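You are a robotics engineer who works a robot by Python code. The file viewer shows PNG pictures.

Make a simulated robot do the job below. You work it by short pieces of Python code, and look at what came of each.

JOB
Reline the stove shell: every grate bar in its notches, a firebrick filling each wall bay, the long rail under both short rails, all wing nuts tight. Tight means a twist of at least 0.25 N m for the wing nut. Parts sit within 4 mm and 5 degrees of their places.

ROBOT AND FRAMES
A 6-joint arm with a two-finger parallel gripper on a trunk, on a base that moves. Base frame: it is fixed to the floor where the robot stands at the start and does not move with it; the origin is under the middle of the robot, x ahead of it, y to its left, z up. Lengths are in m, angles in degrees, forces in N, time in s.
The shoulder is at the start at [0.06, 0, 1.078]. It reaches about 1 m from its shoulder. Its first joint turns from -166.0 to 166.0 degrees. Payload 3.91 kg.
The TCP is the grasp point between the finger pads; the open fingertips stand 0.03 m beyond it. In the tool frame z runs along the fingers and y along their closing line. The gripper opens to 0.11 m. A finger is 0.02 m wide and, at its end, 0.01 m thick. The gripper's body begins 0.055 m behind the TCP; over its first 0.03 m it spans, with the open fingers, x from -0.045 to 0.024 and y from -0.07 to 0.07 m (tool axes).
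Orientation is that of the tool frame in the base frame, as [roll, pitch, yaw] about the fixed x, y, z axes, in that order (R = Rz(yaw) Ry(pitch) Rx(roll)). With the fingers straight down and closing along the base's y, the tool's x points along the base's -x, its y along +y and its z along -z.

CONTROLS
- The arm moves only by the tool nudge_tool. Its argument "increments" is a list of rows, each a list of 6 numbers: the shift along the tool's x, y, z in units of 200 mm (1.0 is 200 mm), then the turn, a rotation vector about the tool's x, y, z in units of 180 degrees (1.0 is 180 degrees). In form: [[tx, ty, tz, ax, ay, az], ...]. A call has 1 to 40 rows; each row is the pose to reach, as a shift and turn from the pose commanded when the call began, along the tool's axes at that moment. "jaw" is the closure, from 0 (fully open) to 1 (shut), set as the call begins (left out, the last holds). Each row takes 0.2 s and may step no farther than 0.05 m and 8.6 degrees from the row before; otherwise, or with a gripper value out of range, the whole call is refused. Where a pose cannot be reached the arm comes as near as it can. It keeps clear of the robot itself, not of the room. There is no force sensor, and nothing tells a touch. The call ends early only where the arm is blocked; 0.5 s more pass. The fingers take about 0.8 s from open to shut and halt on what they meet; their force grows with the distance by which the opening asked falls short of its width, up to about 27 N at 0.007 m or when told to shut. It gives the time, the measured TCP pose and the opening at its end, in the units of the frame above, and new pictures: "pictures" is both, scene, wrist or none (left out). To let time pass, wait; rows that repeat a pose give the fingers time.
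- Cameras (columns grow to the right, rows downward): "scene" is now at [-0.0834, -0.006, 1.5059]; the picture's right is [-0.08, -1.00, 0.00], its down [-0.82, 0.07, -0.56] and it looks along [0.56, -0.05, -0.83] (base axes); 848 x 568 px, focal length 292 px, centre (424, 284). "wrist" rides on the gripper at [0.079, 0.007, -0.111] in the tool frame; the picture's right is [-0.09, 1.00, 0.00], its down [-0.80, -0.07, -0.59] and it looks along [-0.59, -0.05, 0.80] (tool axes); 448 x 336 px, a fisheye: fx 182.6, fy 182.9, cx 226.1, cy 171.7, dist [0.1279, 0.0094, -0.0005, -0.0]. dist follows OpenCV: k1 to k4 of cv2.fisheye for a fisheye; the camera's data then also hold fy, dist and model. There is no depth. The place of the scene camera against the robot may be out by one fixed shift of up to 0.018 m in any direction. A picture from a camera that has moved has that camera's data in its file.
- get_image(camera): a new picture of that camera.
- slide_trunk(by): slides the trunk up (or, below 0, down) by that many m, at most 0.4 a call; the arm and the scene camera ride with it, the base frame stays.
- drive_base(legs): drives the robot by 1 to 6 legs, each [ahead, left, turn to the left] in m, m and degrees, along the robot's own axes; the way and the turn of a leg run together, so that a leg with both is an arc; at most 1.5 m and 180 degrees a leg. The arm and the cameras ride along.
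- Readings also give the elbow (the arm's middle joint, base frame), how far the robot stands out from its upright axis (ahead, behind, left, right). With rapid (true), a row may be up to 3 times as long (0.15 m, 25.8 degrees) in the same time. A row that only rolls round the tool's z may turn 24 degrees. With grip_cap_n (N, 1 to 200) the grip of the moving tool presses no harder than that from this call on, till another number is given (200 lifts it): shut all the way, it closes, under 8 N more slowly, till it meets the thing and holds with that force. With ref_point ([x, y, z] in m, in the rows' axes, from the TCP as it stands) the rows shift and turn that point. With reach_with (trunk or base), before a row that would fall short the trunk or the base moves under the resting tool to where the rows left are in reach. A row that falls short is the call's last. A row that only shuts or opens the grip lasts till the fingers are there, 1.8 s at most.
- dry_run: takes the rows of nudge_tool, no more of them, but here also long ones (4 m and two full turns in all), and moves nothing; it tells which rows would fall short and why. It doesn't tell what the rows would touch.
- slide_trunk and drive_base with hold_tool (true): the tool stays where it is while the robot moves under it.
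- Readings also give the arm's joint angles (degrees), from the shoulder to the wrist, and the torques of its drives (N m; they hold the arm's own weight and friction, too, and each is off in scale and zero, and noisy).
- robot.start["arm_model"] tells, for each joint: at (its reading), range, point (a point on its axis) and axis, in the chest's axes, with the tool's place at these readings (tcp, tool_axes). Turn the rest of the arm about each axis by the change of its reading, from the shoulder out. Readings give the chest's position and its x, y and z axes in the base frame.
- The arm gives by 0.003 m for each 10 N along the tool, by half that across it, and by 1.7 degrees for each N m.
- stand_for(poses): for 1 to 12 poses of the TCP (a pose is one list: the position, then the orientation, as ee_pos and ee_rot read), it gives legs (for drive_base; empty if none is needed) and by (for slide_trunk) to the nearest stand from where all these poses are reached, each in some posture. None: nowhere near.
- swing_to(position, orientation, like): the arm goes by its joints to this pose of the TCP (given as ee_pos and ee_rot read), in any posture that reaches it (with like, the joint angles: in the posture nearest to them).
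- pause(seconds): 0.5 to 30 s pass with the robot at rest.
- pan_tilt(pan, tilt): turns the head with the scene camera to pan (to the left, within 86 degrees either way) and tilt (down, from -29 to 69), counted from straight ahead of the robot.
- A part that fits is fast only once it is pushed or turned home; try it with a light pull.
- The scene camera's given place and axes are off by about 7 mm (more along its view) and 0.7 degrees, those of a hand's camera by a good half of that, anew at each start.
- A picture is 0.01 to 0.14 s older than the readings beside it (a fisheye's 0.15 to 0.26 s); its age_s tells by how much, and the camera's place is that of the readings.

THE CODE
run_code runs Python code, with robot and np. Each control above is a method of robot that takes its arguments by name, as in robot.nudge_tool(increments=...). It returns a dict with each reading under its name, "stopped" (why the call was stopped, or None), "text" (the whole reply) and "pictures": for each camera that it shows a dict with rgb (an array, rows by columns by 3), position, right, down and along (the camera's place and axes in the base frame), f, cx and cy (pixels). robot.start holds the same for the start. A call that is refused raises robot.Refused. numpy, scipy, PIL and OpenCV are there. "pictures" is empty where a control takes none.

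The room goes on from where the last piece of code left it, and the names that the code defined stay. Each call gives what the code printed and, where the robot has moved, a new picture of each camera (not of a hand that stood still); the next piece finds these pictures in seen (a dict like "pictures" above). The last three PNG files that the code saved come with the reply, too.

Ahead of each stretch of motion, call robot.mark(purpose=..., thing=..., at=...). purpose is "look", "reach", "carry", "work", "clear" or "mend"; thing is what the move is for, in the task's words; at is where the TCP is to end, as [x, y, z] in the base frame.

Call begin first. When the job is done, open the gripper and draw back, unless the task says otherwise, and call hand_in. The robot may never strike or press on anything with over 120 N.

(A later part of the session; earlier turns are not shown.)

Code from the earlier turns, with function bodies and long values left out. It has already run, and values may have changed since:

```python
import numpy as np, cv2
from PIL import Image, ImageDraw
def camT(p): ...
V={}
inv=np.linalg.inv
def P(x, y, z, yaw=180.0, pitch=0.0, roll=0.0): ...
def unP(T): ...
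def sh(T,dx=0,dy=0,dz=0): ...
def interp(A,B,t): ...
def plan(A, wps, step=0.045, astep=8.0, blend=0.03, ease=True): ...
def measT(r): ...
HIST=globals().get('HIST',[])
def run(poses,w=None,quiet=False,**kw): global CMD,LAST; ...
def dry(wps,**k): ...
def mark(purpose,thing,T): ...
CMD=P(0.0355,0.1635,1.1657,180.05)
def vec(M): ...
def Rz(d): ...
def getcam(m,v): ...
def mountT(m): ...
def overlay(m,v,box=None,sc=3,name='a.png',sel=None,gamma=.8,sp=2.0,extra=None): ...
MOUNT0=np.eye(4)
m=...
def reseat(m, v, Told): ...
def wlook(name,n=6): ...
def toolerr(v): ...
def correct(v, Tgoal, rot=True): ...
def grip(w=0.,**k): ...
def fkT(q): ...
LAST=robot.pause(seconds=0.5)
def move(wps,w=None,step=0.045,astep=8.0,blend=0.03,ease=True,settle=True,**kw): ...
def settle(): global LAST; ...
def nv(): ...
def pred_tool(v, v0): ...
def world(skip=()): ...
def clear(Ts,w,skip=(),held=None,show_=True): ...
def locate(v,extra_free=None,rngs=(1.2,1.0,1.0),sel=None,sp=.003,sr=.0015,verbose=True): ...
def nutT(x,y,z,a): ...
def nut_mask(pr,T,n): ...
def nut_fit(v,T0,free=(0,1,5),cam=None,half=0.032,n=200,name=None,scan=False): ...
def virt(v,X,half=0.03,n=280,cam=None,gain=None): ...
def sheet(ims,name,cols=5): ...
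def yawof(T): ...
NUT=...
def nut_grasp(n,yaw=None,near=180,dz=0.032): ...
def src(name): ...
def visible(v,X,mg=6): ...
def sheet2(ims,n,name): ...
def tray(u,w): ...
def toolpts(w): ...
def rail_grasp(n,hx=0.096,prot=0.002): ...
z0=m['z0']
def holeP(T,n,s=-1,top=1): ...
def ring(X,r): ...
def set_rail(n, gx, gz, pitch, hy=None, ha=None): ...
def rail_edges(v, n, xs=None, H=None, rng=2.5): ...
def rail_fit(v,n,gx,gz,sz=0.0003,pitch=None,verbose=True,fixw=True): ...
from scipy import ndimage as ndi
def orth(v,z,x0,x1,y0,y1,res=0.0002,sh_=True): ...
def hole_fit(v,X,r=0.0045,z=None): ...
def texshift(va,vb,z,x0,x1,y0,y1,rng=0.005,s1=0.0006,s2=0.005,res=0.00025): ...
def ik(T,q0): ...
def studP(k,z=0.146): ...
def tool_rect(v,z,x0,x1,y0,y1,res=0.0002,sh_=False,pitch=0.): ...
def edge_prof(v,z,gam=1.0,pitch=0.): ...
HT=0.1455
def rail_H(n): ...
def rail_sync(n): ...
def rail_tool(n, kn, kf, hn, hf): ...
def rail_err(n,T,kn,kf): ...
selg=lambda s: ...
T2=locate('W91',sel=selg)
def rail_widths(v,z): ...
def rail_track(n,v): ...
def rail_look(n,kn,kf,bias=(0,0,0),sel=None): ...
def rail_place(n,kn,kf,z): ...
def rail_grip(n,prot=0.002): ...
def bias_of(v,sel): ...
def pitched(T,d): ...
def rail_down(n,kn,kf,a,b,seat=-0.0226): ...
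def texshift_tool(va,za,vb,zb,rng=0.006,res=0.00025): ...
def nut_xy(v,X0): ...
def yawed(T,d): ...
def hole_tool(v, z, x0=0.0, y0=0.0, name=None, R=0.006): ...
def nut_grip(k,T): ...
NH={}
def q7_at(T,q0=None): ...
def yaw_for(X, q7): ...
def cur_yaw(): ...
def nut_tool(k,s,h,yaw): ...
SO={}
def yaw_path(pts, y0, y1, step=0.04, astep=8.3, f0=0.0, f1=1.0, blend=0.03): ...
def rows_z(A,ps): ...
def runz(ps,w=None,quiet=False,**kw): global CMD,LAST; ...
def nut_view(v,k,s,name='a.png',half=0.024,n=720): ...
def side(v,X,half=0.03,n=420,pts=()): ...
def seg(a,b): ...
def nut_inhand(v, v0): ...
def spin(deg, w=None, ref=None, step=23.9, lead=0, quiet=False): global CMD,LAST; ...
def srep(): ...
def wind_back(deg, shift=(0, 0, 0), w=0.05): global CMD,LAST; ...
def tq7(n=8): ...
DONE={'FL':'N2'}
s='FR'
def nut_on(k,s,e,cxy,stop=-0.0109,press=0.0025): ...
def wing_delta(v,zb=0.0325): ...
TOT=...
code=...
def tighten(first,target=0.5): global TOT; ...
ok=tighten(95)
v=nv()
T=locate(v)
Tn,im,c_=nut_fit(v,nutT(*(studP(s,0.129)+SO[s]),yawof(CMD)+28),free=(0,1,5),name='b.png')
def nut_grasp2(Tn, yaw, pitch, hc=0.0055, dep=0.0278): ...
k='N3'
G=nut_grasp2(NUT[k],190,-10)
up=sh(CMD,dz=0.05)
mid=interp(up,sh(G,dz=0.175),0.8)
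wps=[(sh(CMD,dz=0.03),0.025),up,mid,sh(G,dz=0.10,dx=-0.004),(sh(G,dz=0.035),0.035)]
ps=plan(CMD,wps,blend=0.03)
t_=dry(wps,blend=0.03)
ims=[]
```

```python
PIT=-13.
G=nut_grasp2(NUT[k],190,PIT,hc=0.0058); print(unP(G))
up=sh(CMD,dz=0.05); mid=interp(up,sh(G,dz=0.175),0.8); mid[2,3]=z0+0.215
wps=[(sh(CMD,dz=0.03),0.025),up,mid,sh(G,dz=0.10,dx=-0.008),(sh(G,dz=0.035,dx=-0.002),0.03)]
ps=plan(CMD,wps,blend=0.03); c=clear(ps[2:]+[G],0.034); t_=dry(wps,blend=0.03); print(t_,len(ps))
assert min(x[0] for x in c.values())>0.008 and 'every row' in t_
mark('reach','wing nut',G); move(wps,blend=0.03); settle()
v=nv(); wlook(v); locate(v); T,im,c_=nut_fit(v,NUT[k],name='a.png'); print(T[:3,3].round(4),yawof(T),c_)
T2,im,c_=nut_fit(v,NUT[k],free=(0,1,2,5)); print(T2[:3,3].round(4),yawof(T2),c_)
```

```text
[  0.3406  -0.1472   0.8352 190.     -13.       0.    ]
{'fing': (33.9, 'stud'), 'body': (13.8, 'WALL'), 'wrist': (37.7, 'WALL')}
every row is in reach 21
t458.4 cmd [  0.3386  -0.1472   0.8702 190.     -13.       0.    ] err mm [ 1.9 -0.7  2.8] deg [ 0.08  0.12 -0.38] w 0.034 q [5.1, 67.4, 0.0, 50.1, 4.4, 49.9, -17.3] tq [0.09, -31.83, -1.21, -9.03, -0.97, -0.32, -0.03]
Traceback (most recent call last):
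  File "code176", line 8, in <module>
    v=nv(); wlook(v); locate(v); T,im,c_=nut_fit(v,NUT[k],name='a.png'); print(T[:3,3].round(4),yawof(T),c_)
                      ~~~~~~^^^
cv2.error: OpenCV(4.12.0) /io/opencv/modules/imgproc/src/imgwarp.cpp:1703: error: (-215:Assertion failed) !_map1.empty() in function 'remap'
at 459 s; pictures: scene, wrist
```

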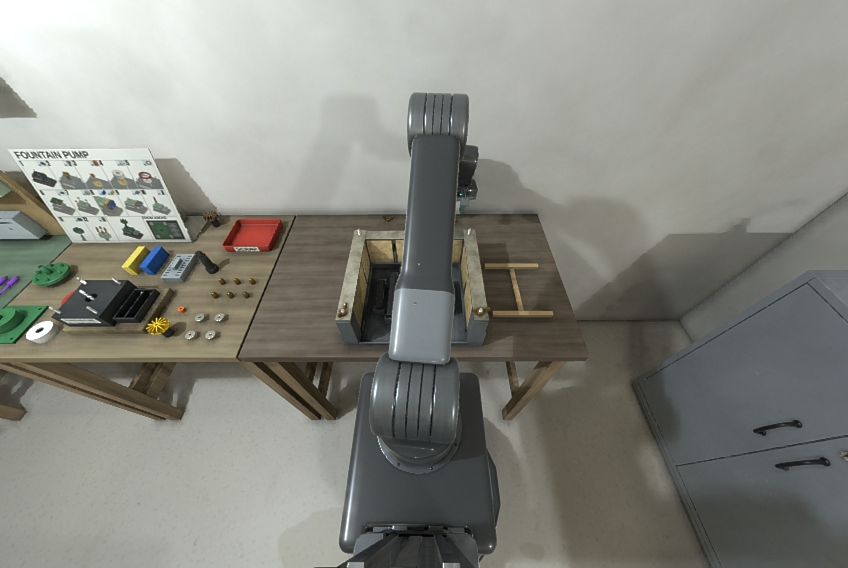

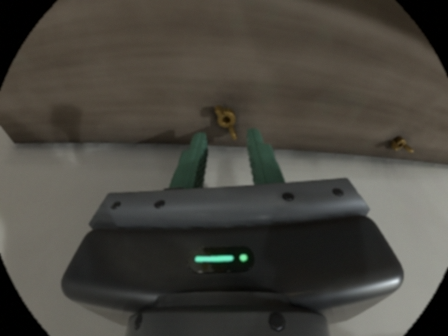

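```python
code='''
def from_readings(v,off=(0.0007,0.0010,-0.0003)):
    p=V[v]; A=camT(p)@inv(MOUNT0); T=interp(interp(A,p['meas'],.5),fkT(p['q']),.33); T[:3,3]+=off; reseat(m,v,T@mountT(m)); toolerr(v); return getcam(m,v)['toolT']
'''
open('lib36.py','w').write(code); exec(code)
# how such a pose compares with the edge fits in earlier views far out
for v_ in [x for x in V if x.startswith('W') and x+'e0' in m and 'q' in V[x] and V[x]['cmd'][0,3]>0.2 and x!=v]:
    p=V[v_]; A=camT(p)@inv(MOUNT0); T_=interp(interp(A,p['meas'],.5),fkT(p['q']),.33); print(v_,p['cmd'][:3,3].round(2),((getcam(m,v_)['toolT'][:3,3]-T_[:3,3])*1e3).round(1),end=' | ')
print()
Tt=from_readings(v)
T,im,c_=nut_fit(v,NUT['N3']); T4,im4,c4=nut_fit(v,NUT['N4']); print(T[:3,3].round(4),yawof(T),c_,T4[:3,3].round(4),yawof(T4),c4,np.linalg.norm(T[:3,3]-T4[:3,3]),np.linalg.norm(NUT['N3'][:3,3]-NUT['N4'][:3,3]))
sheet2([im,im4],2,'a.png'); print(Tt[:3,3])
```

```text
W33 [ 0.26 -0.42  0.93] [ 0.2  0.4 -0.1] | W34 [ 0.26 -0.42  0.84] [-1.2 -0.5 -1.6] | W41 [ 0.33 -0.2   0.88] [-0.8  0.7  1. ] | W42 [ 0.33 -0.2   0.83] [-1.1  0.9  0.4] | W45 [ 0.3  -0.3   0.97] [-0.3  0.5  1. ] | W46 [ 0.3 -0.3  0.9] [-0.4  0.5  1. ] | W50 [ 0.25 -0.13  0.97] [0.3 0.2 0.3] | W51 [ 0.25 -0.13  0.9 ] [0.3 0.2 0.3] | W54 [ 0.27 -0.04  0.97] [ 0.6 -0.2 -0.3] | W55 [ 0.27 -0.04  0.91] [ 0.6 -0.1 -0.3] | W58 [0.28 0.07 0.97] [ 1.5 -0.3  0.4] | W59 [0.29 0.08 0.91] [ 1.5 -0.3  0.4] | W63 [ 0.33 -0.06  0.96] [ 1.3 -0.1  0.1] | W64 [ 0.35 -0.06  0.9 ] [ 1.3 -0.1 -0.2] | W65 [0.27 0.   0.9 ] [ 0.4  0.5 -0.2] | W66 [ 0.27 -0.    0.97] [ 0.4  0.7 -0.3] | W67 [0.27 0.   0.91] [ 0.7  0.8 -0.4] | 
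W142 vis-cam [0.07 0.65 0.04] vis-meas [ 0.12  1.81  0.56 -0.01 -0.07  0.04] vis-cmd [ 1.96  1.    3.25  0.07  0.04 -0.34]
[ 0.3481 -0.145   0.8023] 32.5725884460409 0.01372087374329567 [0.3568 0.098  0.8023] 88.71931687525392 0.009745214134454727 0.24323007180879075 0.242785934518456
[ 0.3406 -0.1462  0.8735]
at 459 s; pictures: a.png
```

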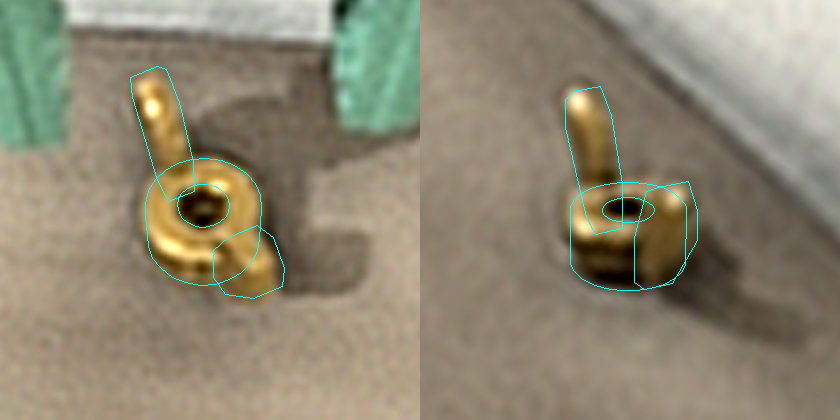

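```python
NUT['N3']=T; NUT['N4']=nutT(0.3565,0.0972,z0,88.7)
G=nut_grasp2(T,190,PIT,hc=0.0058); C=correct(v,G,rot=False); C[2,3]+=0.0008; clear([C],0.034)
move([(C,0.022)]); grip(0); settle()
v0=v; v=nv(); wlook(v); Tt=from_readings(v); Tp=pred_tool(v,v0); print(Tt[:3,3],Tp[:3,3])
Tn,im,c_=nut_fit(v,T,free=(0,1,5),name='a.png'); print(Tn[:3,3].round(4),yawof(Tn),c_)
HN={k:inv(Tt)@Tn}; print(vec(HN[k]))
# hole centre on the hub's top plane
def hole_world(v,X,name='b.png'):
    res=0.0001; a,xs,ys=orth(v,X[2],X[0]-0.016,X[0]+0.016,X[1]-0.016,X[1]+0.016,res,False); g=a[...,0]*.6+a[...,1]*.4
    XX,YY=np.meshgrid(xs,ys,indexing='ij'); r=np.arange(-70,71)*res; rr=np.hypot(*np.meshgrid(r,r)); kk=np.where(rr<0.003,-1./(rr<0.003).sum(),0)+np.where((rr>0.0045)&(rr<0.0068),1./((rr>0.0045)&(rr<0.0068)).sum(),0)
    s_=cv2.filter2D(g.astype(np.float32),-1,kk.astype(np.float32)); s_[np.hypot(XX-X[0],YY-X[1])>0.005]=-1e9; i,j=np.unravel_index(s_.argmax(),s_.shape)
    b=orth(v,X[2],xs[i]-0.025,xs[i]+0.025,ys[j]-0.025,ys[j]+0.025,res,True)[0]; im=Image.fromarray(np.clip(b*240/np.percentile(b,99.5),0,255).astype(np.uint8)); d=ImageDraw.Draw(im)
    for q in(40,85): d.ellipse([250-q,250-q,250+q,250+q],outline=(0,255,255))
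    im.save(name); return np.array([xs[i],ys[j]])
hw=hole_world(v,Tn[:3,3]+[0,0,0.009]); print(hw)
```

```text
{'body': (14.4, 'WALL'), 'wrist': (38.3, 'WALL'), 'fing': (35.1, 'WALL')}
t459.9 cmd [  0.34    -0.1471   0.8327 190.     -13.       0.    ] err mm [-3.2 -2.1  3.2] deg [ 0.08  0.12 -0.38] w 0.034 q [5.3, 70.5, 0.0, 50.2, 4.7, 46.7, -17.9] tq [-0.83, -31.62, -1.24, -8.72, -0.98, -0.39, 0.06]
t460.7 cmd [  0.34    -0.1471   0.8327 190.     -13.       0.    ] err mm [-3.2 -2.3  2.9] deg [0.06 0.21 0.22] w 0.0161 q [5.4, 70.6, 0.0, 50.1, 4.8, 47.0, -18.5] tq [-0.12, -31.96, -1.37, -8.49, -0.93, -0.43, 0.03]
W143 vis-cam [-0.99  1.63 -0.43] vis-meas [ 0.95  0.56  0.41 -0.03  0.02 -0.04] vis-cmd [-2.19 -1.72  3.26  0.05  0.13  0.19]
[ 0.3378 -0.1488  0.836 ] [ 0.3378 -0.1489  0.8359]
[ 0.347  -0.1478  0.8023] 31.947246694668 0.009771347045898438
[  -1.47   -0.67   34.9   -31.59 -164.3     3.46]
[ 0.3472 -0.1474]
at 461 s; pictures: scene, wrist, a.png, b.png
```

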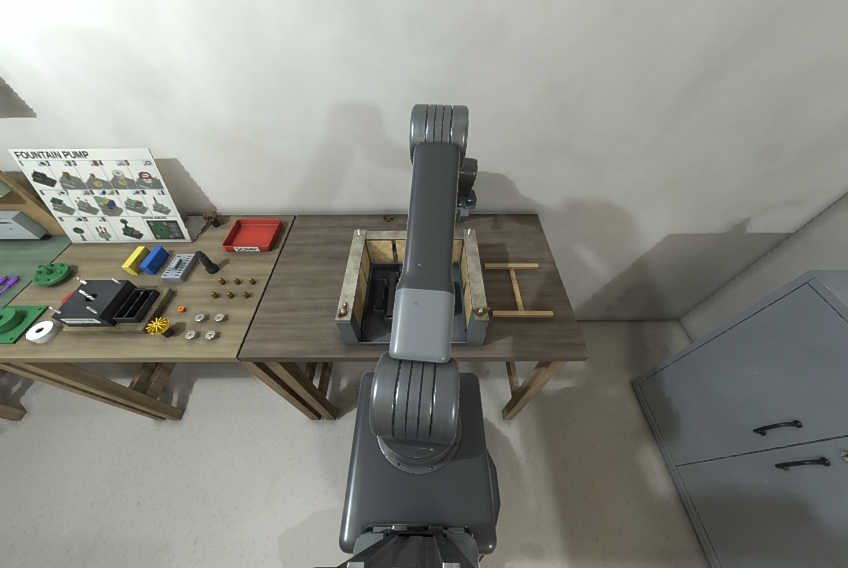

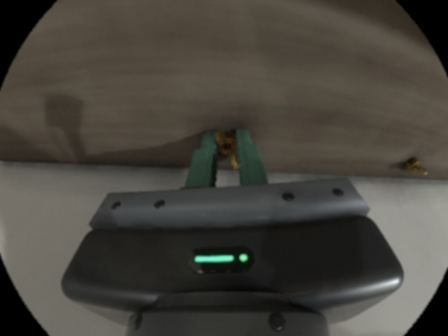

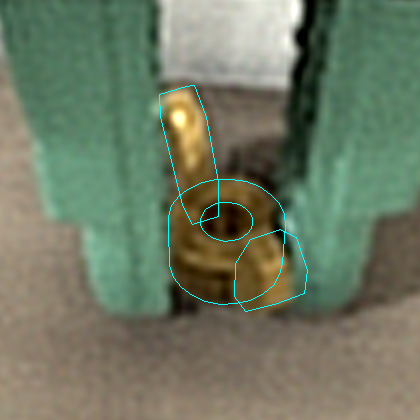

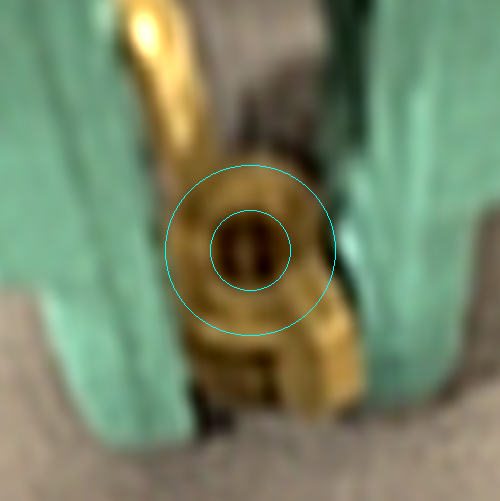

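```python
code='''
def nut_view(v,k,s,name='a.png',half=0.024,n=720):
    c=getcam(m,v); Tt=c['toolT']; N=(Tt@np.r_[NH[k],1])[:3]; S=studP(s,HT)+SO.get(s,0)
    o=np.array(c['position']); d1=(N+[0,0,.009]-o); d2=S-o; X=o+(d1+d2*np.linalg.norm(d1)/np.linalg.norm(d2))/2
    im,pr,_=virt(v,X,half,n); d=ImageDraw.Draw(im)
    for Q,col in((ring(N,0.0085),(255,0,0)),(ring(N+[0,0,.009],0.0085),(255,0,0)),(ring(N+[0,0,.009],0.004),(255,0,0)),(ring(S-[0,0,0.0012],0.0038),(0,255,255)),(ring(S-[0,0,HT-0.129],0.004),(0,255,255))):
        for a,b in pr(Q): d.ellipse([a-1,b-1,a+1,b+1],fill=col)
    if name: im.save(name)
    print('nut-stud mm',((N-S)*1e3).round(2)); return N-S
'''
open('lib37.py','w').write(code); exec(code)
s='BR'; Tn[:2,3]=hw; HN[k]=inv(Tt)@Tn; HN[k][1,3]=0.0; NH[k]=HN[k][:3,3].copy(); print(NH[k]); VG=v
y1,q=yaw_for(studP(s,0.165),-169); print(y1,q)
wy=(y1-22.5)%180; print('wings',wy)
def nut_at(k,s,h,wy): return nutT(*(studP(s,HT+h)+SO.get(s,0)),wy)@inv(HN[k])
Hh=nut_at(k,s,0.024,wy); print(unP(Hh))
up=sh(CMD,dz=0.10,dx=-0.02); mid=interp(up,sh(Hh,dz=0.02),0.45); mid[2,3]=Hh[2,3]+0.012
wps=[(sh(CMD,dz=0.03,dx=-0.003),0.025),up,mid,sh(Hh,dz=0.016),(Hh,0.016)]
ps=plan(CMD,wps,blend=0.025); c=clear(ps,0.016); t_=dry(wps,blend=0.025); print(t_,len(ps))
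c2=clear(ps[3:],0.016)
assert min(x[0] for x in c.values())>0.008 and 'every row' in t_
mark('carry','wing nut',nut_at(k,s,-0.011,wy)); move(wps,blend=0.025); settle()
v=nv(); wlook(v); T=locate(v); e=nut_view(v,k,s); print(nut_inhand(v,VG))
```

```text
[-0.0017  0.      0.035 ]
340.8197051042308 [ 8.1369 43.9186  0.     81.7031  0.0032 54.377  -8.1803]
wings 138.31970510423082
[  0.1451  -0.1775   1.0055 296.5424 -12.8775  -0.0772]
{'body': (15.7, 'WALL'), 'wrist': (39.6, 'WALL'), 'fing': (25.0, 'stud')}
every row is in reach 18
{'body': (40.4, 'WALL'), 'fing': (25.0, 'stud')}
t465.2 cmd [  0.1451  -0.1775   1.0055 296.5424 -12.8775  -0.0772] err mm [ 0.7 -1.6  1.1] deg [-0.08 -0.01  0.06] w 0.0161 q [13.0, 44.6, 0.0, 71.2, 10.3, 72.8, -133.5] tq [-0.52, -25.91, -1.28, -8.7, -0.95, -0.02, 0.08]
grid [-0.5  2.5  2. ] 20.7/20.2 score 0.55 W144 vis-cam [-1.02  2.33  2.68] vis-meas [-1.89  0.8   1.02 -0.06 -0.05  0.04] vis-cmd [-1.08 -0.68  2.51 -0.05 -0.02  0.1 ]
nut-stud mm [-1.09 -0.72 26.5 ]
(np.float64(0.4), np.float64(0.6), 0.71)
at 466 s; pictures: scene, wrist, a.png
```

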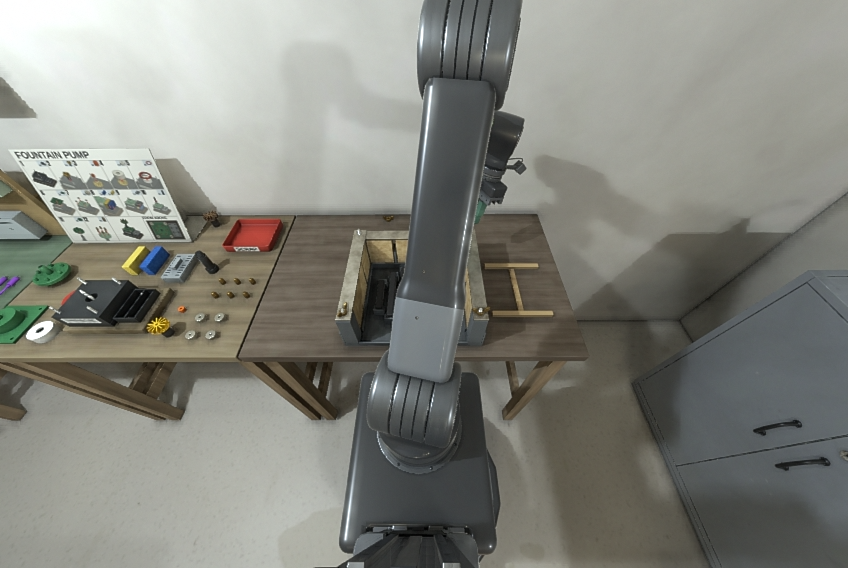

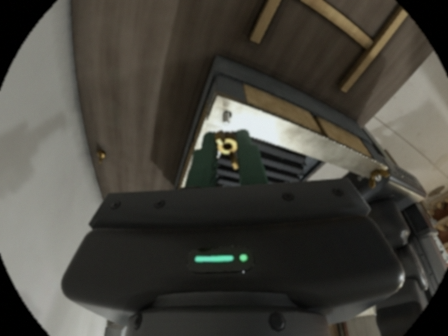

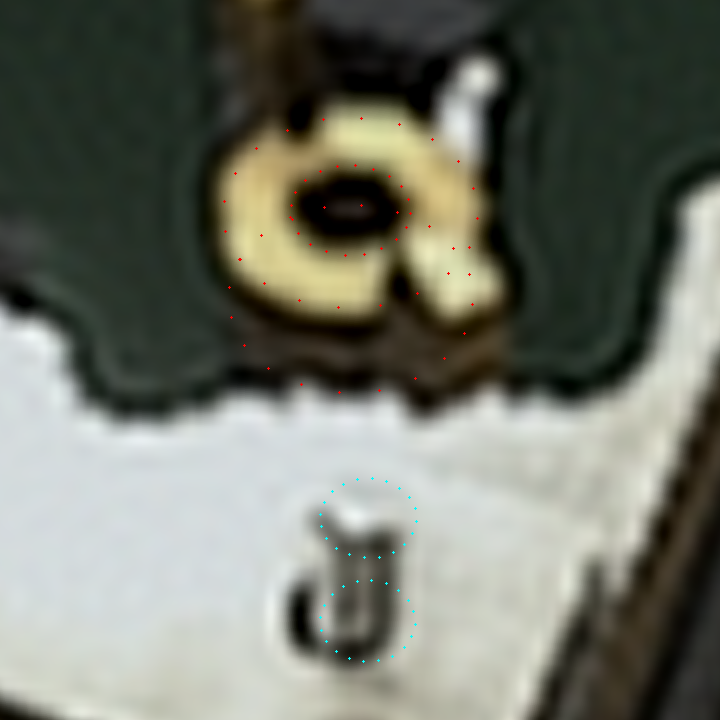

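```python
for n_ in('R1','R2','R3'): m[n_+'sz']=0.117 if n_=='R1' else 0.123
m['rh']=0.006
SO[s]=np.array([-0.0006,-0.0003,0]); e=np.array([-0.00046,-0.0004,0.0243])
run([sh(CMD,0.0002,0.0001,-0.006),sh(CMD,0.0004,0.0002,-0.014),sh(CMD,0.0004,0.0002,-0.019),sh(CMD,0.0004,0.0002,0.0025-e[2])]); settle()
v=nv(); wlook(v); T=from_readings(v); e1=nut_view(v,k,s,'b.png'); T=locate(v); e=nut_view(v,k,s)
overlay(m,v,(120,20,400,200),4,'o.png')
```

```text
t467.0 cmd [  0.1455  -0.1773   0.9837 296.5424 -12.8775  -0.0772] err mm [ 0.7 -2.4  0.7] deg [0.01 0.03 0.06] w 0.0161 q [13.0, 46.3, 0.0, 72.0, 10.4, 70.3, -133.9] tq [0.12, -25.48, -0.93, -8.6, -0.86, -0.07, -0.01]
W145 vis-cam [ 0.5   1.73 -0.52] vis-meas [-0.27  0.98  0.85 -0.05  0.02 -0.01] vis-cmd [ 0.48 -1.41  1.53 -0.04  0.05  0.05]
nut-stud mm [ 1.45 -0.94  3.73]
grid [0.5 1.  0.5] 20.3/20.2 score 0.56 W145 vis-cam [-1.02  2.13 -1.23] vis-meas [-1.79  1.38  0.14 -0.05  0.01 -0.04] vis-cmd [-1.04 -1.    0.83 -0.04  0.04  0.02]
nut-stud mm [-0.07 -0.53  3.03]
at 467 s; pictures: scene, wrist, b.png, a.png, o.png
```

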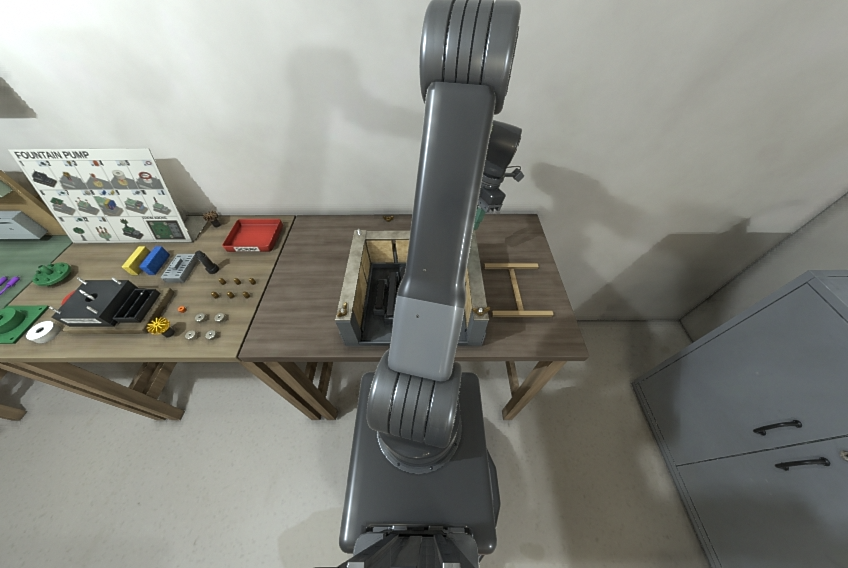

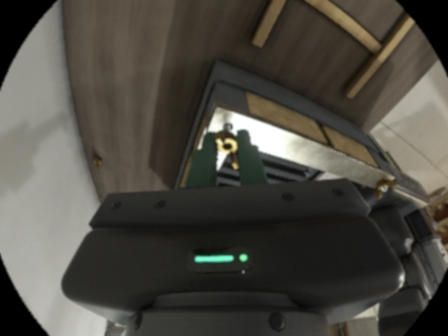

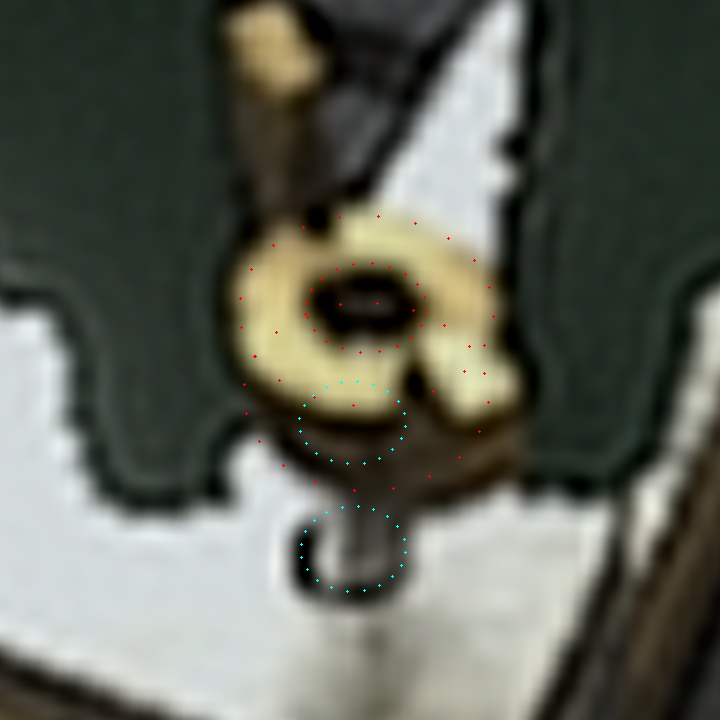

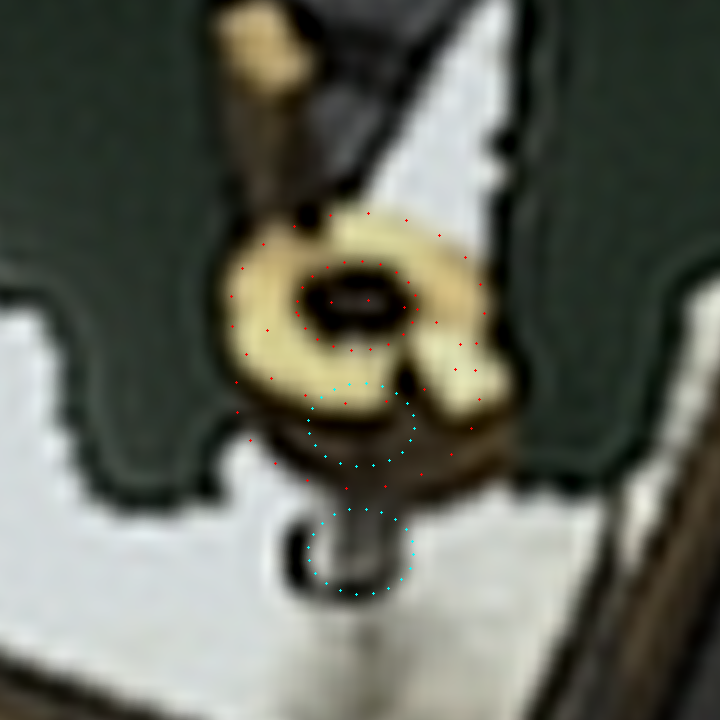

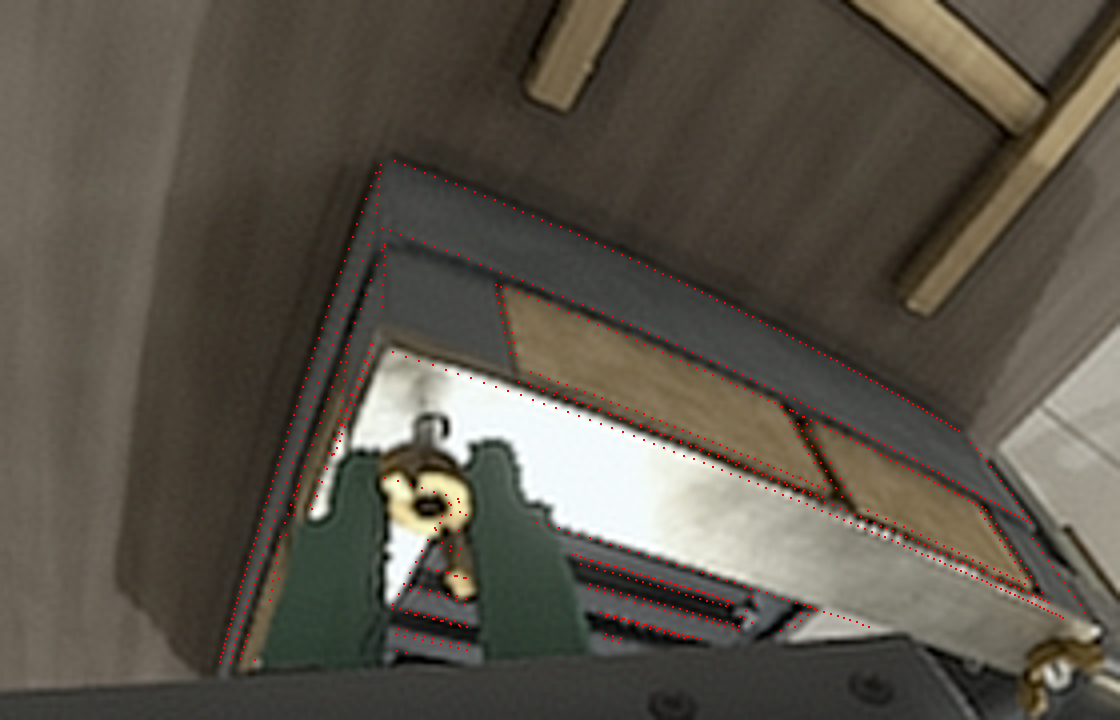

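```python
mark('work','wing nut',nut_at(k,s,-0.0165,wy))
ok=nut_on(k,s,e,(-0.0003,0.0005),stop=-0.010,press=0.001); settle(); srep()
v=nv(); wlook(v); T=locate(v); e=nut_view(v,k,s); print(ok,nut_inhand(v,'W145'))
```

```text
t468.3 cmd [  0.1452  -0.1768   0.9762 296.5424 -12.8775  -0.0772] err mm [ 1.1 -1.1  2.1] deg [0.01 0.03 0.06] w 0.0161 q [12.9, 46.8, 0.0, 72.3, 10.5, 69.5, -134.0] tq [-0.26, -25.59, -1.09, -8.28, -0.85, -0.06, 0.01]
lag 1.2 2.5
t469.2 cmd [  0.1452  -0.1768   0.9697 296.5424 -12.8775  -0.0772] err mm [ 0.2 -0.8  2. ] deg [-0.03  0.12  0.08] w 0.0162 q [12.9, 47.4, 0.0, 72.6, 10.5, 68.7, -134.1] tq [0.23, -26.14, -1.02, -7.53, -0.8, -0.12, -0.06]
lag 2.0
t469.7 q7 -134.1 tq7 -0.03 yaw lag 0.1 z 169.6 (lag 2.2) xy err 0.1 -0.9 w 0.0161 tq [0.42, -26.11, -1.38, -7.84, -0.92, 0.31]
grid [-0.5  2.  -0.5] 17.2/17.0 score 0.59 W146 vis-cam [-1.3   2.33 -1.76] vis-meas [-1.17 -0.21 -2.1   0.02 -0.07 -0.06] vis-cmd [-1.1  -1.11  0.01  0.03 -0.04  0.  ]
nut-stud mm [ -0.37  -0.1  -11.81]
True (np.float64(0.2), np.float64(-0.4), 0.69)
at 470 s; pictures: scene, wrist, a.png
```

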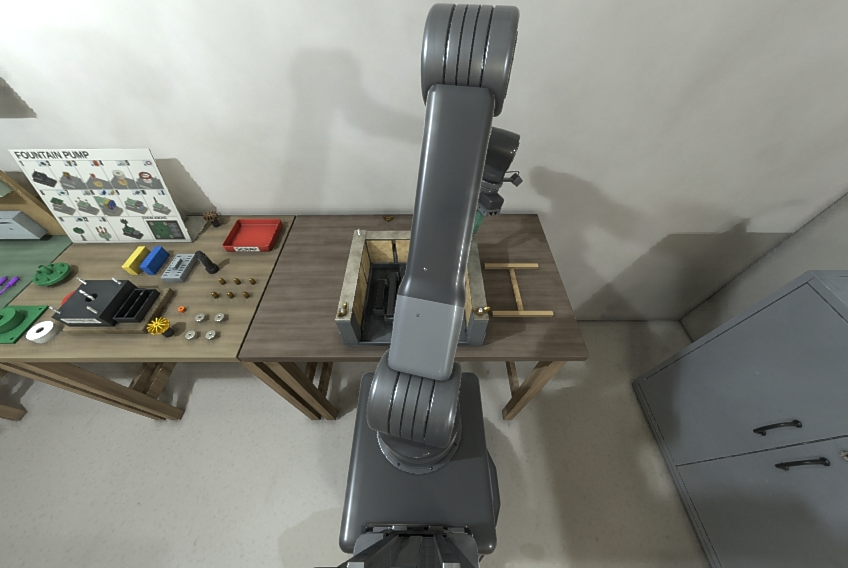

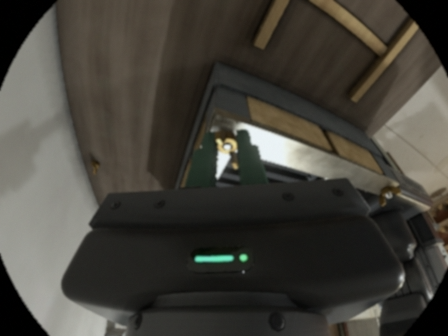

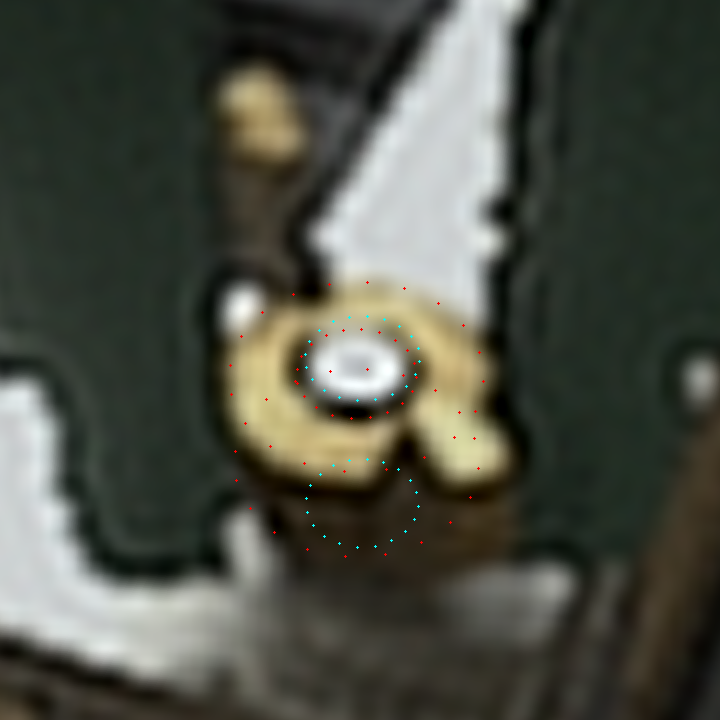

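```python
code='''
def stud_err(v,s,zb,dl,name='a.png'):
    Tt=getcam(m,v)['toolT']; Tn,im,c_=nut_fit(v,nutT(*(studP(s,zb)+SO.get(s,0)),yawof(Tt)+dl),free=(0,1,5),name=name)
    d=Tn[:3,3]-Tt[:3,3]; print('nut from tool',(d*1e3).round(1),'in tool',(Tt[:3,:3].T@d*1e3).round(1),'delta',round((yawof(Tn)-yawof(Tt)+90)%180-90,1),round(c_,3)); return d
'''
open('lib38.py','w').write(code); exec(code)
Nc=(CMD@np.r_[NH[k],1])[:3]; print(Nc-studP(s,0))
U=P(Nc[0],Nc[1],z0+0.1672,y1); mark('reach','wing nut',U)
grip(0.048,quiet=True); ps=plan(CMD,[U]); clear(ps,0.048); run(ps); settle(); srep()
v=nv(); wlook(v); T=locate(v); d=stud_err(v,s,0.1345,-22.5); print(wing_delta(v))
```

```text
[0.0001 0.0007 0.1337]
{'fing': (7.7, 'R2')}
t472.4 cmd [  0.141   -0.1683   0.9695 340.8197  -0.       0.    ] err mm [-0.8 -2.4  0.6] deg [-0.03  0.22  0.08] w 0.0479 q [8.2, 43.4, 0.0, 81.8, -0.1, 54.9, -169.0] tq [0.26, -24.7, -1.48, -8.16, -0.86, -0.13, -0.03]
t472.9 q7 -168.9 tq7 0.03 yaw lag -0.0 z 168.9 (lag 1.7) xy err 0.5 -1.6 w 0.0479 tq [-0.14, -23.84, -1.34, -7.91, -0.94, -0.13]
grid [-1.5  1.5 -0. ] 16.8/16.7 score 0.59 W147 vis-cam [-1.4   1.85  0.48] vis-meas [-1.3   1.02  1.1  -0.03  0.03 -0.04] vis-cmd [-0.75 -0.56  2.89 -0.03  0.35 -0.06]
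nut from tool [  0.2   0.3 -35.6] in tool [ 0.3 -0.4 35.6] delta -23.6 0.03
(-25.0, 0.24)
at 473 s; pictures: scene, wrist, a.png
```

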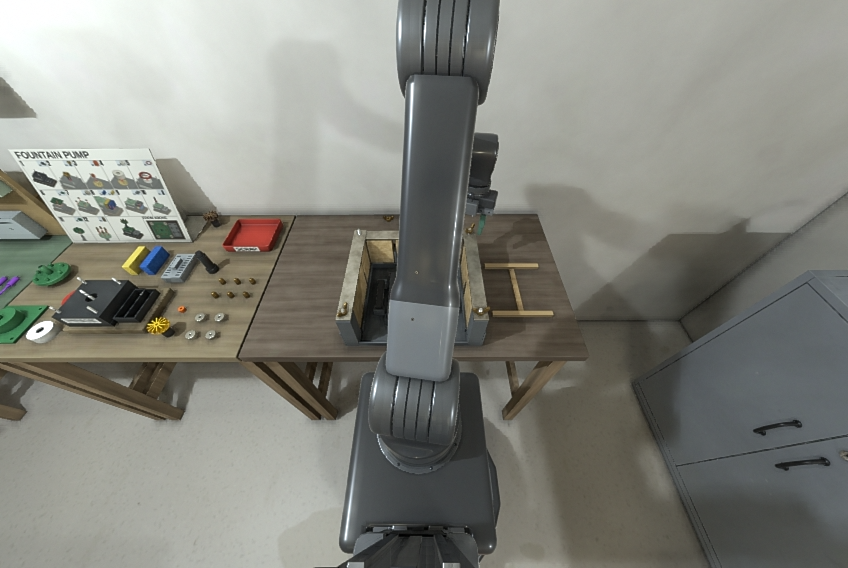

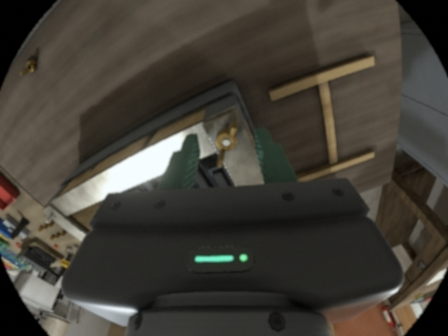

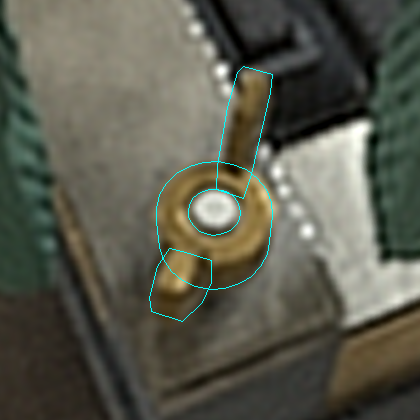

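```python
code='''
def start_thread(deg,press=0.0022):
    global CMD,LAST,TOT
    N=int(np.ceil((deg-8)/23.9)); a=np.linspace(8,deg,N+1); rows=[[0.]*6,[0,0,press/0.2,0,0,0.]]+[[0,0,press/0.2,0,0,float(x)/180] for x in a]
    r=robot.nudge_tool(increments=rows,jaw=1.0); D=np.eye(4); D[:3,:3]=Rz(deg); D[2,3]=press; CMD=CMD@D; LAST=r; TOT=deg
    HIST.append(dict(cmd=CMD.copy(),r={k:v for k,v in r.items() if k not in('pictures','text')}))
    if r['stopped']: print('STOPPED',r['stopped']); print(r['text']); raise RuntimeError('stopped')
    srep()
def next_stroke(dexp,zref):
    # measures the wings, winds back, turns; returns the expected wing angle, or None when the last stroke is next
    global TOT
    v=nv(); wlook(v,3); d=wing_delta(v)[0]; TOT-=d-dexp; q7=LAST['joint angles'][6]
    B=min(q7+169.5,339) if d<6 else 180+d+22.5; dn=(d-B+90)%180-90; zc=max(zref-TOT/338*0.0013,zref-0.0046)
    print('wings',d,'turned',TOT,'back',B,'->',dn); assert LAST['joint torques'][6]<0.2
    wind_back(B,(0,0,zc-CMD[2,3]))
    if TOT+B>1425: return None
    spin(B,w=0.0,lead=1); TOT+=B; return dn
'''
open('lib39.py','w').write(code); exec(code)
mark('work','wing nut',sh(CMD,dz=-0.006))
run([sh(CMD,dz=-0.0012)],w=0.03,quiet=True); zref=CMD[2,3]+0.0003
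start_thread(337)
dn=next_stroke(-23,zref); settle()
v=nv(); wlook(v); print(wing_delta(v)); T=locate(v); NH[k]=np.array([0,0,0.0335]); e=nut_view(v,k,s)
```

```text
t477.7 q7 168.0 tq7 0.05 yaw lag -0.1 z 165.9 (lag 2.1) xy err -0.4 -1.8 w 0.0160 tq [2.47, -22.66, -1.21, -7.8, -1.55, -0.19]
wings -22.0 turned 336.0 back 337.5 -> 0.5
rows 16 t481.8 q7 -169.5 tq7 -0.04 yaw lag 0.1 z 167.2 (lag 2.1) xy err 0.5 -2.2 w 0.0499 tq [-0.04, -23.36, -1.51, -8.07, -0.81, -0.1]
t486.1 q7 167.9 tq7 -0.02 yaw lag -0.1 z 165.7 (lag 0.7) xy err 0.7 -1.7 w 0.0169 tq [1.33, -25.64, -1.27, -7.69, -1.18, 0.46]
(0.0, 0.3)
grid [-1.   0.5  0.5] 17.7/17.4 score 0.60 W149 vis-cam [-1.63  1.03  0.13] vis-meas [-1.    0.18  0.07  0.07 -0.19 -0.09] vis-cmd [-0.29 -1.54  1.05  0.09 -0.49 -0.21]
nut-stud mm [  0.7   -0.49 -12.94]
at 487 s; pictures: scene, wrist, a.png
```

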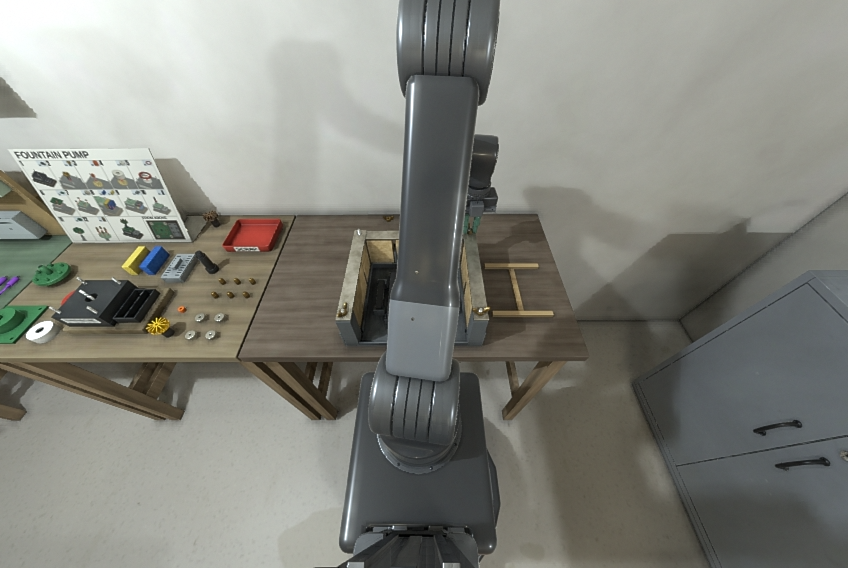

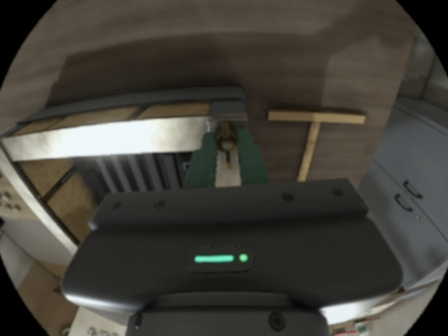

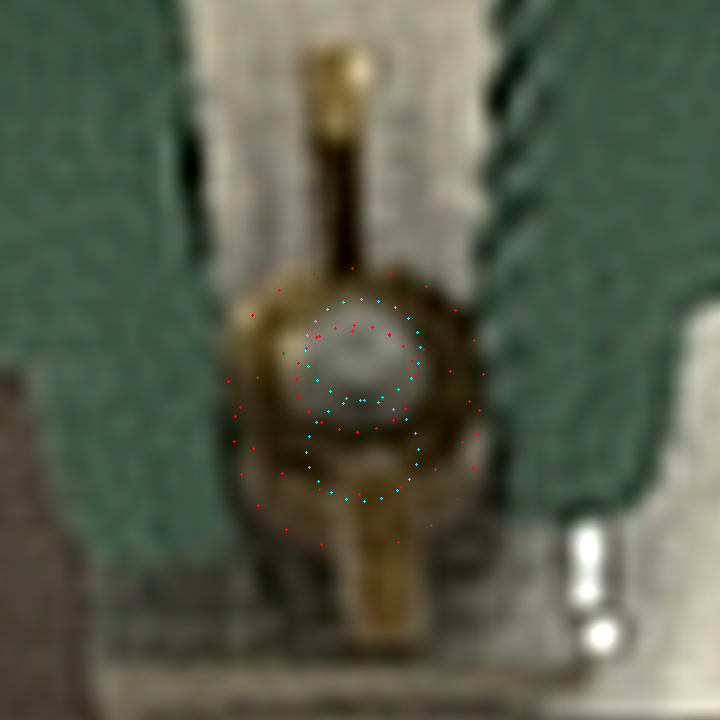

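```python
while dn is not None: dn=next_stroke(dn,zref)
print(TOT)
ok=tighten(max(24,1400-TOT)); print(ok,TOT)
v=nv(); wlook(v); print(wing_delta(v)); T=locate(v); e=nut_view(v,k,s)
```

```text
wings 0.0 turned 674.0 back 337.4 -> 22.600000000000023
rows 16 t490.8 q7 -169.8 tq7 0.02 yaw lag 0.3 z 165.5 (lag 1.8) xy err -1.2 -2.0 w 0.0497 tq [0.03, -24.07, -1.22, -8.0, -0.9, -0.1]
t494.8 q7 167.8 tq7 0.06 yaw lag -0.1 z 164.6 (lag 0.9) xy err -0.4 -1.5 w 0.0159 tq [1.79, -25.46, -1.43, -9.21, -1.86, -0.02]
wings 21.0 turned 1013.0 back 223.5 -> -22.5
rows 12 t498.3 q7 -55.7 tq7 0.02 yaw lag 0.1 z 163.6 (lag 1.2) xy err -1.3 -1.1 w 0.0499 tq [0.11, -23.65, -0.99, -8.41, -0.9, 0.04]
t501.6 q7 168.2 tq7 0.00 yaw lag -0.0 z 163.2 (lag 0.8) xy err -0.3 -2.1 w 0.0160 tq [-0.41, -25.79, -1.59, -6.81, -0.79, 0.66]
wings -21.0 turned 1235.0 back 337.7 -> 1.3000000000000114
rows 16 t506.1 q7 -169.9 tq7 -0.06 yaw lag 0.2 z 162.2 (lag 0.5) xy err 0.1 -1.4 w 0.0498 tq [0.55, -23.98, -1.2, -7.77, -0.83, -0.24]
1235.0
t508.8 q7 -4.6 tq7 0.03 yaw lag -0.1 z 162.4 (lag 0.7) xy err 0.4 -0.5 w 0.0170 tq [1.21, -27.24, -1.49, -7.63, -1.22, 0.54]
t509.4 q7 19.1 tq7 0.00 yaw lag 0.1 z 162.2 (lag 0.5) xy err 0.4 -0.8 w 0.0170 tq [1.26, -26.39, -1.09, -8.09, -1.4, 0.07]
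t510.0 q7 42.9 tq7 -0.02 yaw lag -0.0 z 162.0 (lag 0.3) xy err 1.0 -1.9 w 0.0166 tq [0.75, -25.53, -1.29, -8.54, -1.14, -0.1]
t510.6 q7 66.5 tq7 0.15 yaw lag 0.3 z 162.5 (lag 0.8) xy err 1.4 -2.1 w 0.0162 tq [0.22, -24.86, -1.32, -8.07, -0.82, -0.34]
t511.2 q7 81.5 tq7 0.23 yaw lag 0.3 z 162.5 (lag 0.8) xy err 1.1 -1.6 w 0.0162 tq [-0.01, -25.23, -0.99, -8.34, -0.57, -0.5]
t511.8 q7 94.5 tq7 0.38 yaw lag 0.9 z 162.8 (lag 1.1) xy err 0.1 -1.2 w 0.0165 tq [0.59, -24.48, -1.28, -8.26, -1.04, -0.28]
t512.3 q7 98.5 tq7 0.42 yaw lag 0.9 z 162.8 (lag 1.1) xy err 0.2 -1.2 w 0.0166 tq [1.03, -25.49, -1.14, -9.13, -1.2, 0.01]
t512.8 q7 102.3 tq7 0.57 yaw lag 1.1 z 162.6 (lag 0.9) xy err 0.2 -1.2 w 0.0166 tq [1.08, -26.33, -1.64, -8.93, -1.22, -0.34]
t513.3 q7 102.5 tq7 0.23 yaw lag 0.9 z 162.6 (lag 0.9) xy err 0.2 -1.2 w 0.0169 tq [0.92, -26.09, -1.15, -9.26, -0.84, 0.18]
True 1508.4024129909515
(23.0, 0.22)
grid [-1.   1.  -0.5] 18.7/18.0 score 0.49 W153 vis-cam [-1.04  0.48 -0.22] vis-meas [-0.94  0.15 -0.48  0.01 -0.2   0.03] vis-cmd [-0.72 -1.04  0.41  0.34  0.1   0.91]
nut-stud mm [ -0.08   0.16 -16.89]
at 513 s; pictures: scene, wrist, a.png
```

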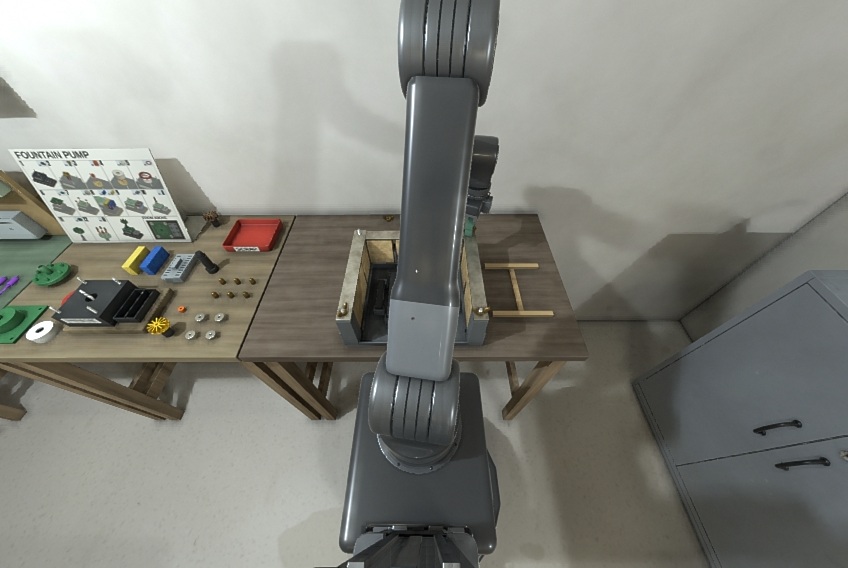

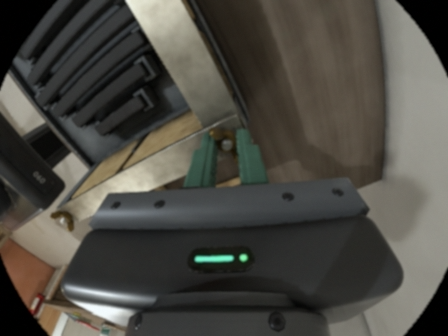

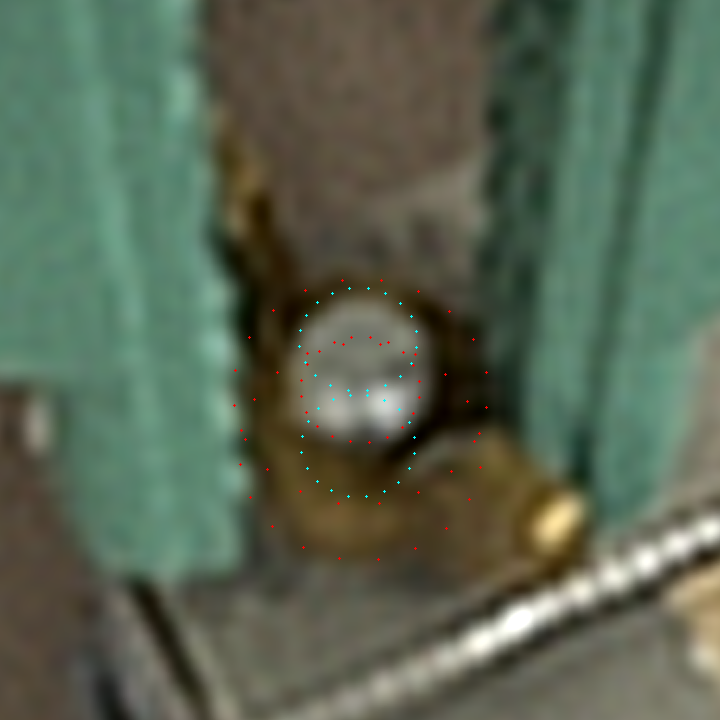

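```python
mark('clear','wing nut',sh(CMD,dz=0.04)); grip(0.036,quiet=True)
v=nv(); wlook(v); T=locate(v); Tn,im,c_=nut_fit(v,nutT(*(studP(s,0.129)+SO[s]),yawof(CMD)+28),free=(0,1,5),name='b.png'); print(Tn[:3,3]-studP(s,0),yawof(Tn),c_)
NUT['N3']=Tn; DONE['BR']='N3'
k='N4'; PIT4=-14.; G=nut_grasp2(NUT[k],178.7,PIT4,hc=0.016,dep=0.0205); print(unP(G))
up=sh(CMD,dz=0.05); mid=interp(up,sh(G,dz=0.15,dx=-0.02),0.85); mid[2,3]=z0+0.205
wps=[(sh(CMD,dz=0.03),0.025),up,mid,sh(G,dz=0.10,dx=-0.008),(sh(G,dz=0.035,dx=-0.002),0.03)]
ps=plan(CMD,wps,blend=0.03); c=clear(ps[2:]+[G],0.056); t_=dry(wps+[G],blend=0.03); print(t_,len(ps))
assert min(x[0] for x in c.values())>0.008 and 'every row' in t_
mark('reach','wing nut',G); move(wps,w=0.056,blend=0.03); settle()
v=nv(); wlook(v); Tt=from_readings(v); T,im,c_=nut_fit(v,NUT[k],name='a.png'); print(T[:3,3].round(4),yawof(T),c_,Tt[:3,3])
```

```text
grid [-2.   3.  -0.5] 17.6/17.5 score 0.49 W154 vis-cam [-2.16  2.51 -0.22] vis-meas [-1.59  1.16  1.12  0.02 -0.06  0.25] vis-cmd [-0.8  -1.51  2.4  -0.13  0.11  0.03]
[-0.0006 -0.0008  0.129 ] 102.0839037441421 0.05580414459109306
[  0.3515   0.0973   0.8382 178.7    -14.       0.    ]
{'fing': (26.6, 'WALL'), 'body': (12.7, 'WALL'), 'wrist': (29.1, 'WALL')}
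every row is in reach 19
t519.1 cmd [  0.3495   0.0973   0.8732 178.7    -14.       0.    ] err mm [-1.  -3.   3.6] deg [ 0.   0.1 -0.2] w 0.0559 q [-16.1, 67.9, 0.0, 50.4, -5.6, 48.4, 20.9] tq [0.08, -32.32, -1.29, -8.7, -0.99, -0.46, -0.01]
W155 vis-cam [-0.29 -0.65  1.2 ] vis-meas [ 0.08  1.37 -0.64 -0.01 -0.03 -0.04] vis-cmd [-1.   -1.57  3.06 -0.01  0.07 -0.24]
[0.3553 0.0979 0.8023] 90.74840217109913 0.016249042004346848 [0.3485 0.0957 0.8763]
at 520 s; pictures: scene, wrist, b.png, a.png
```

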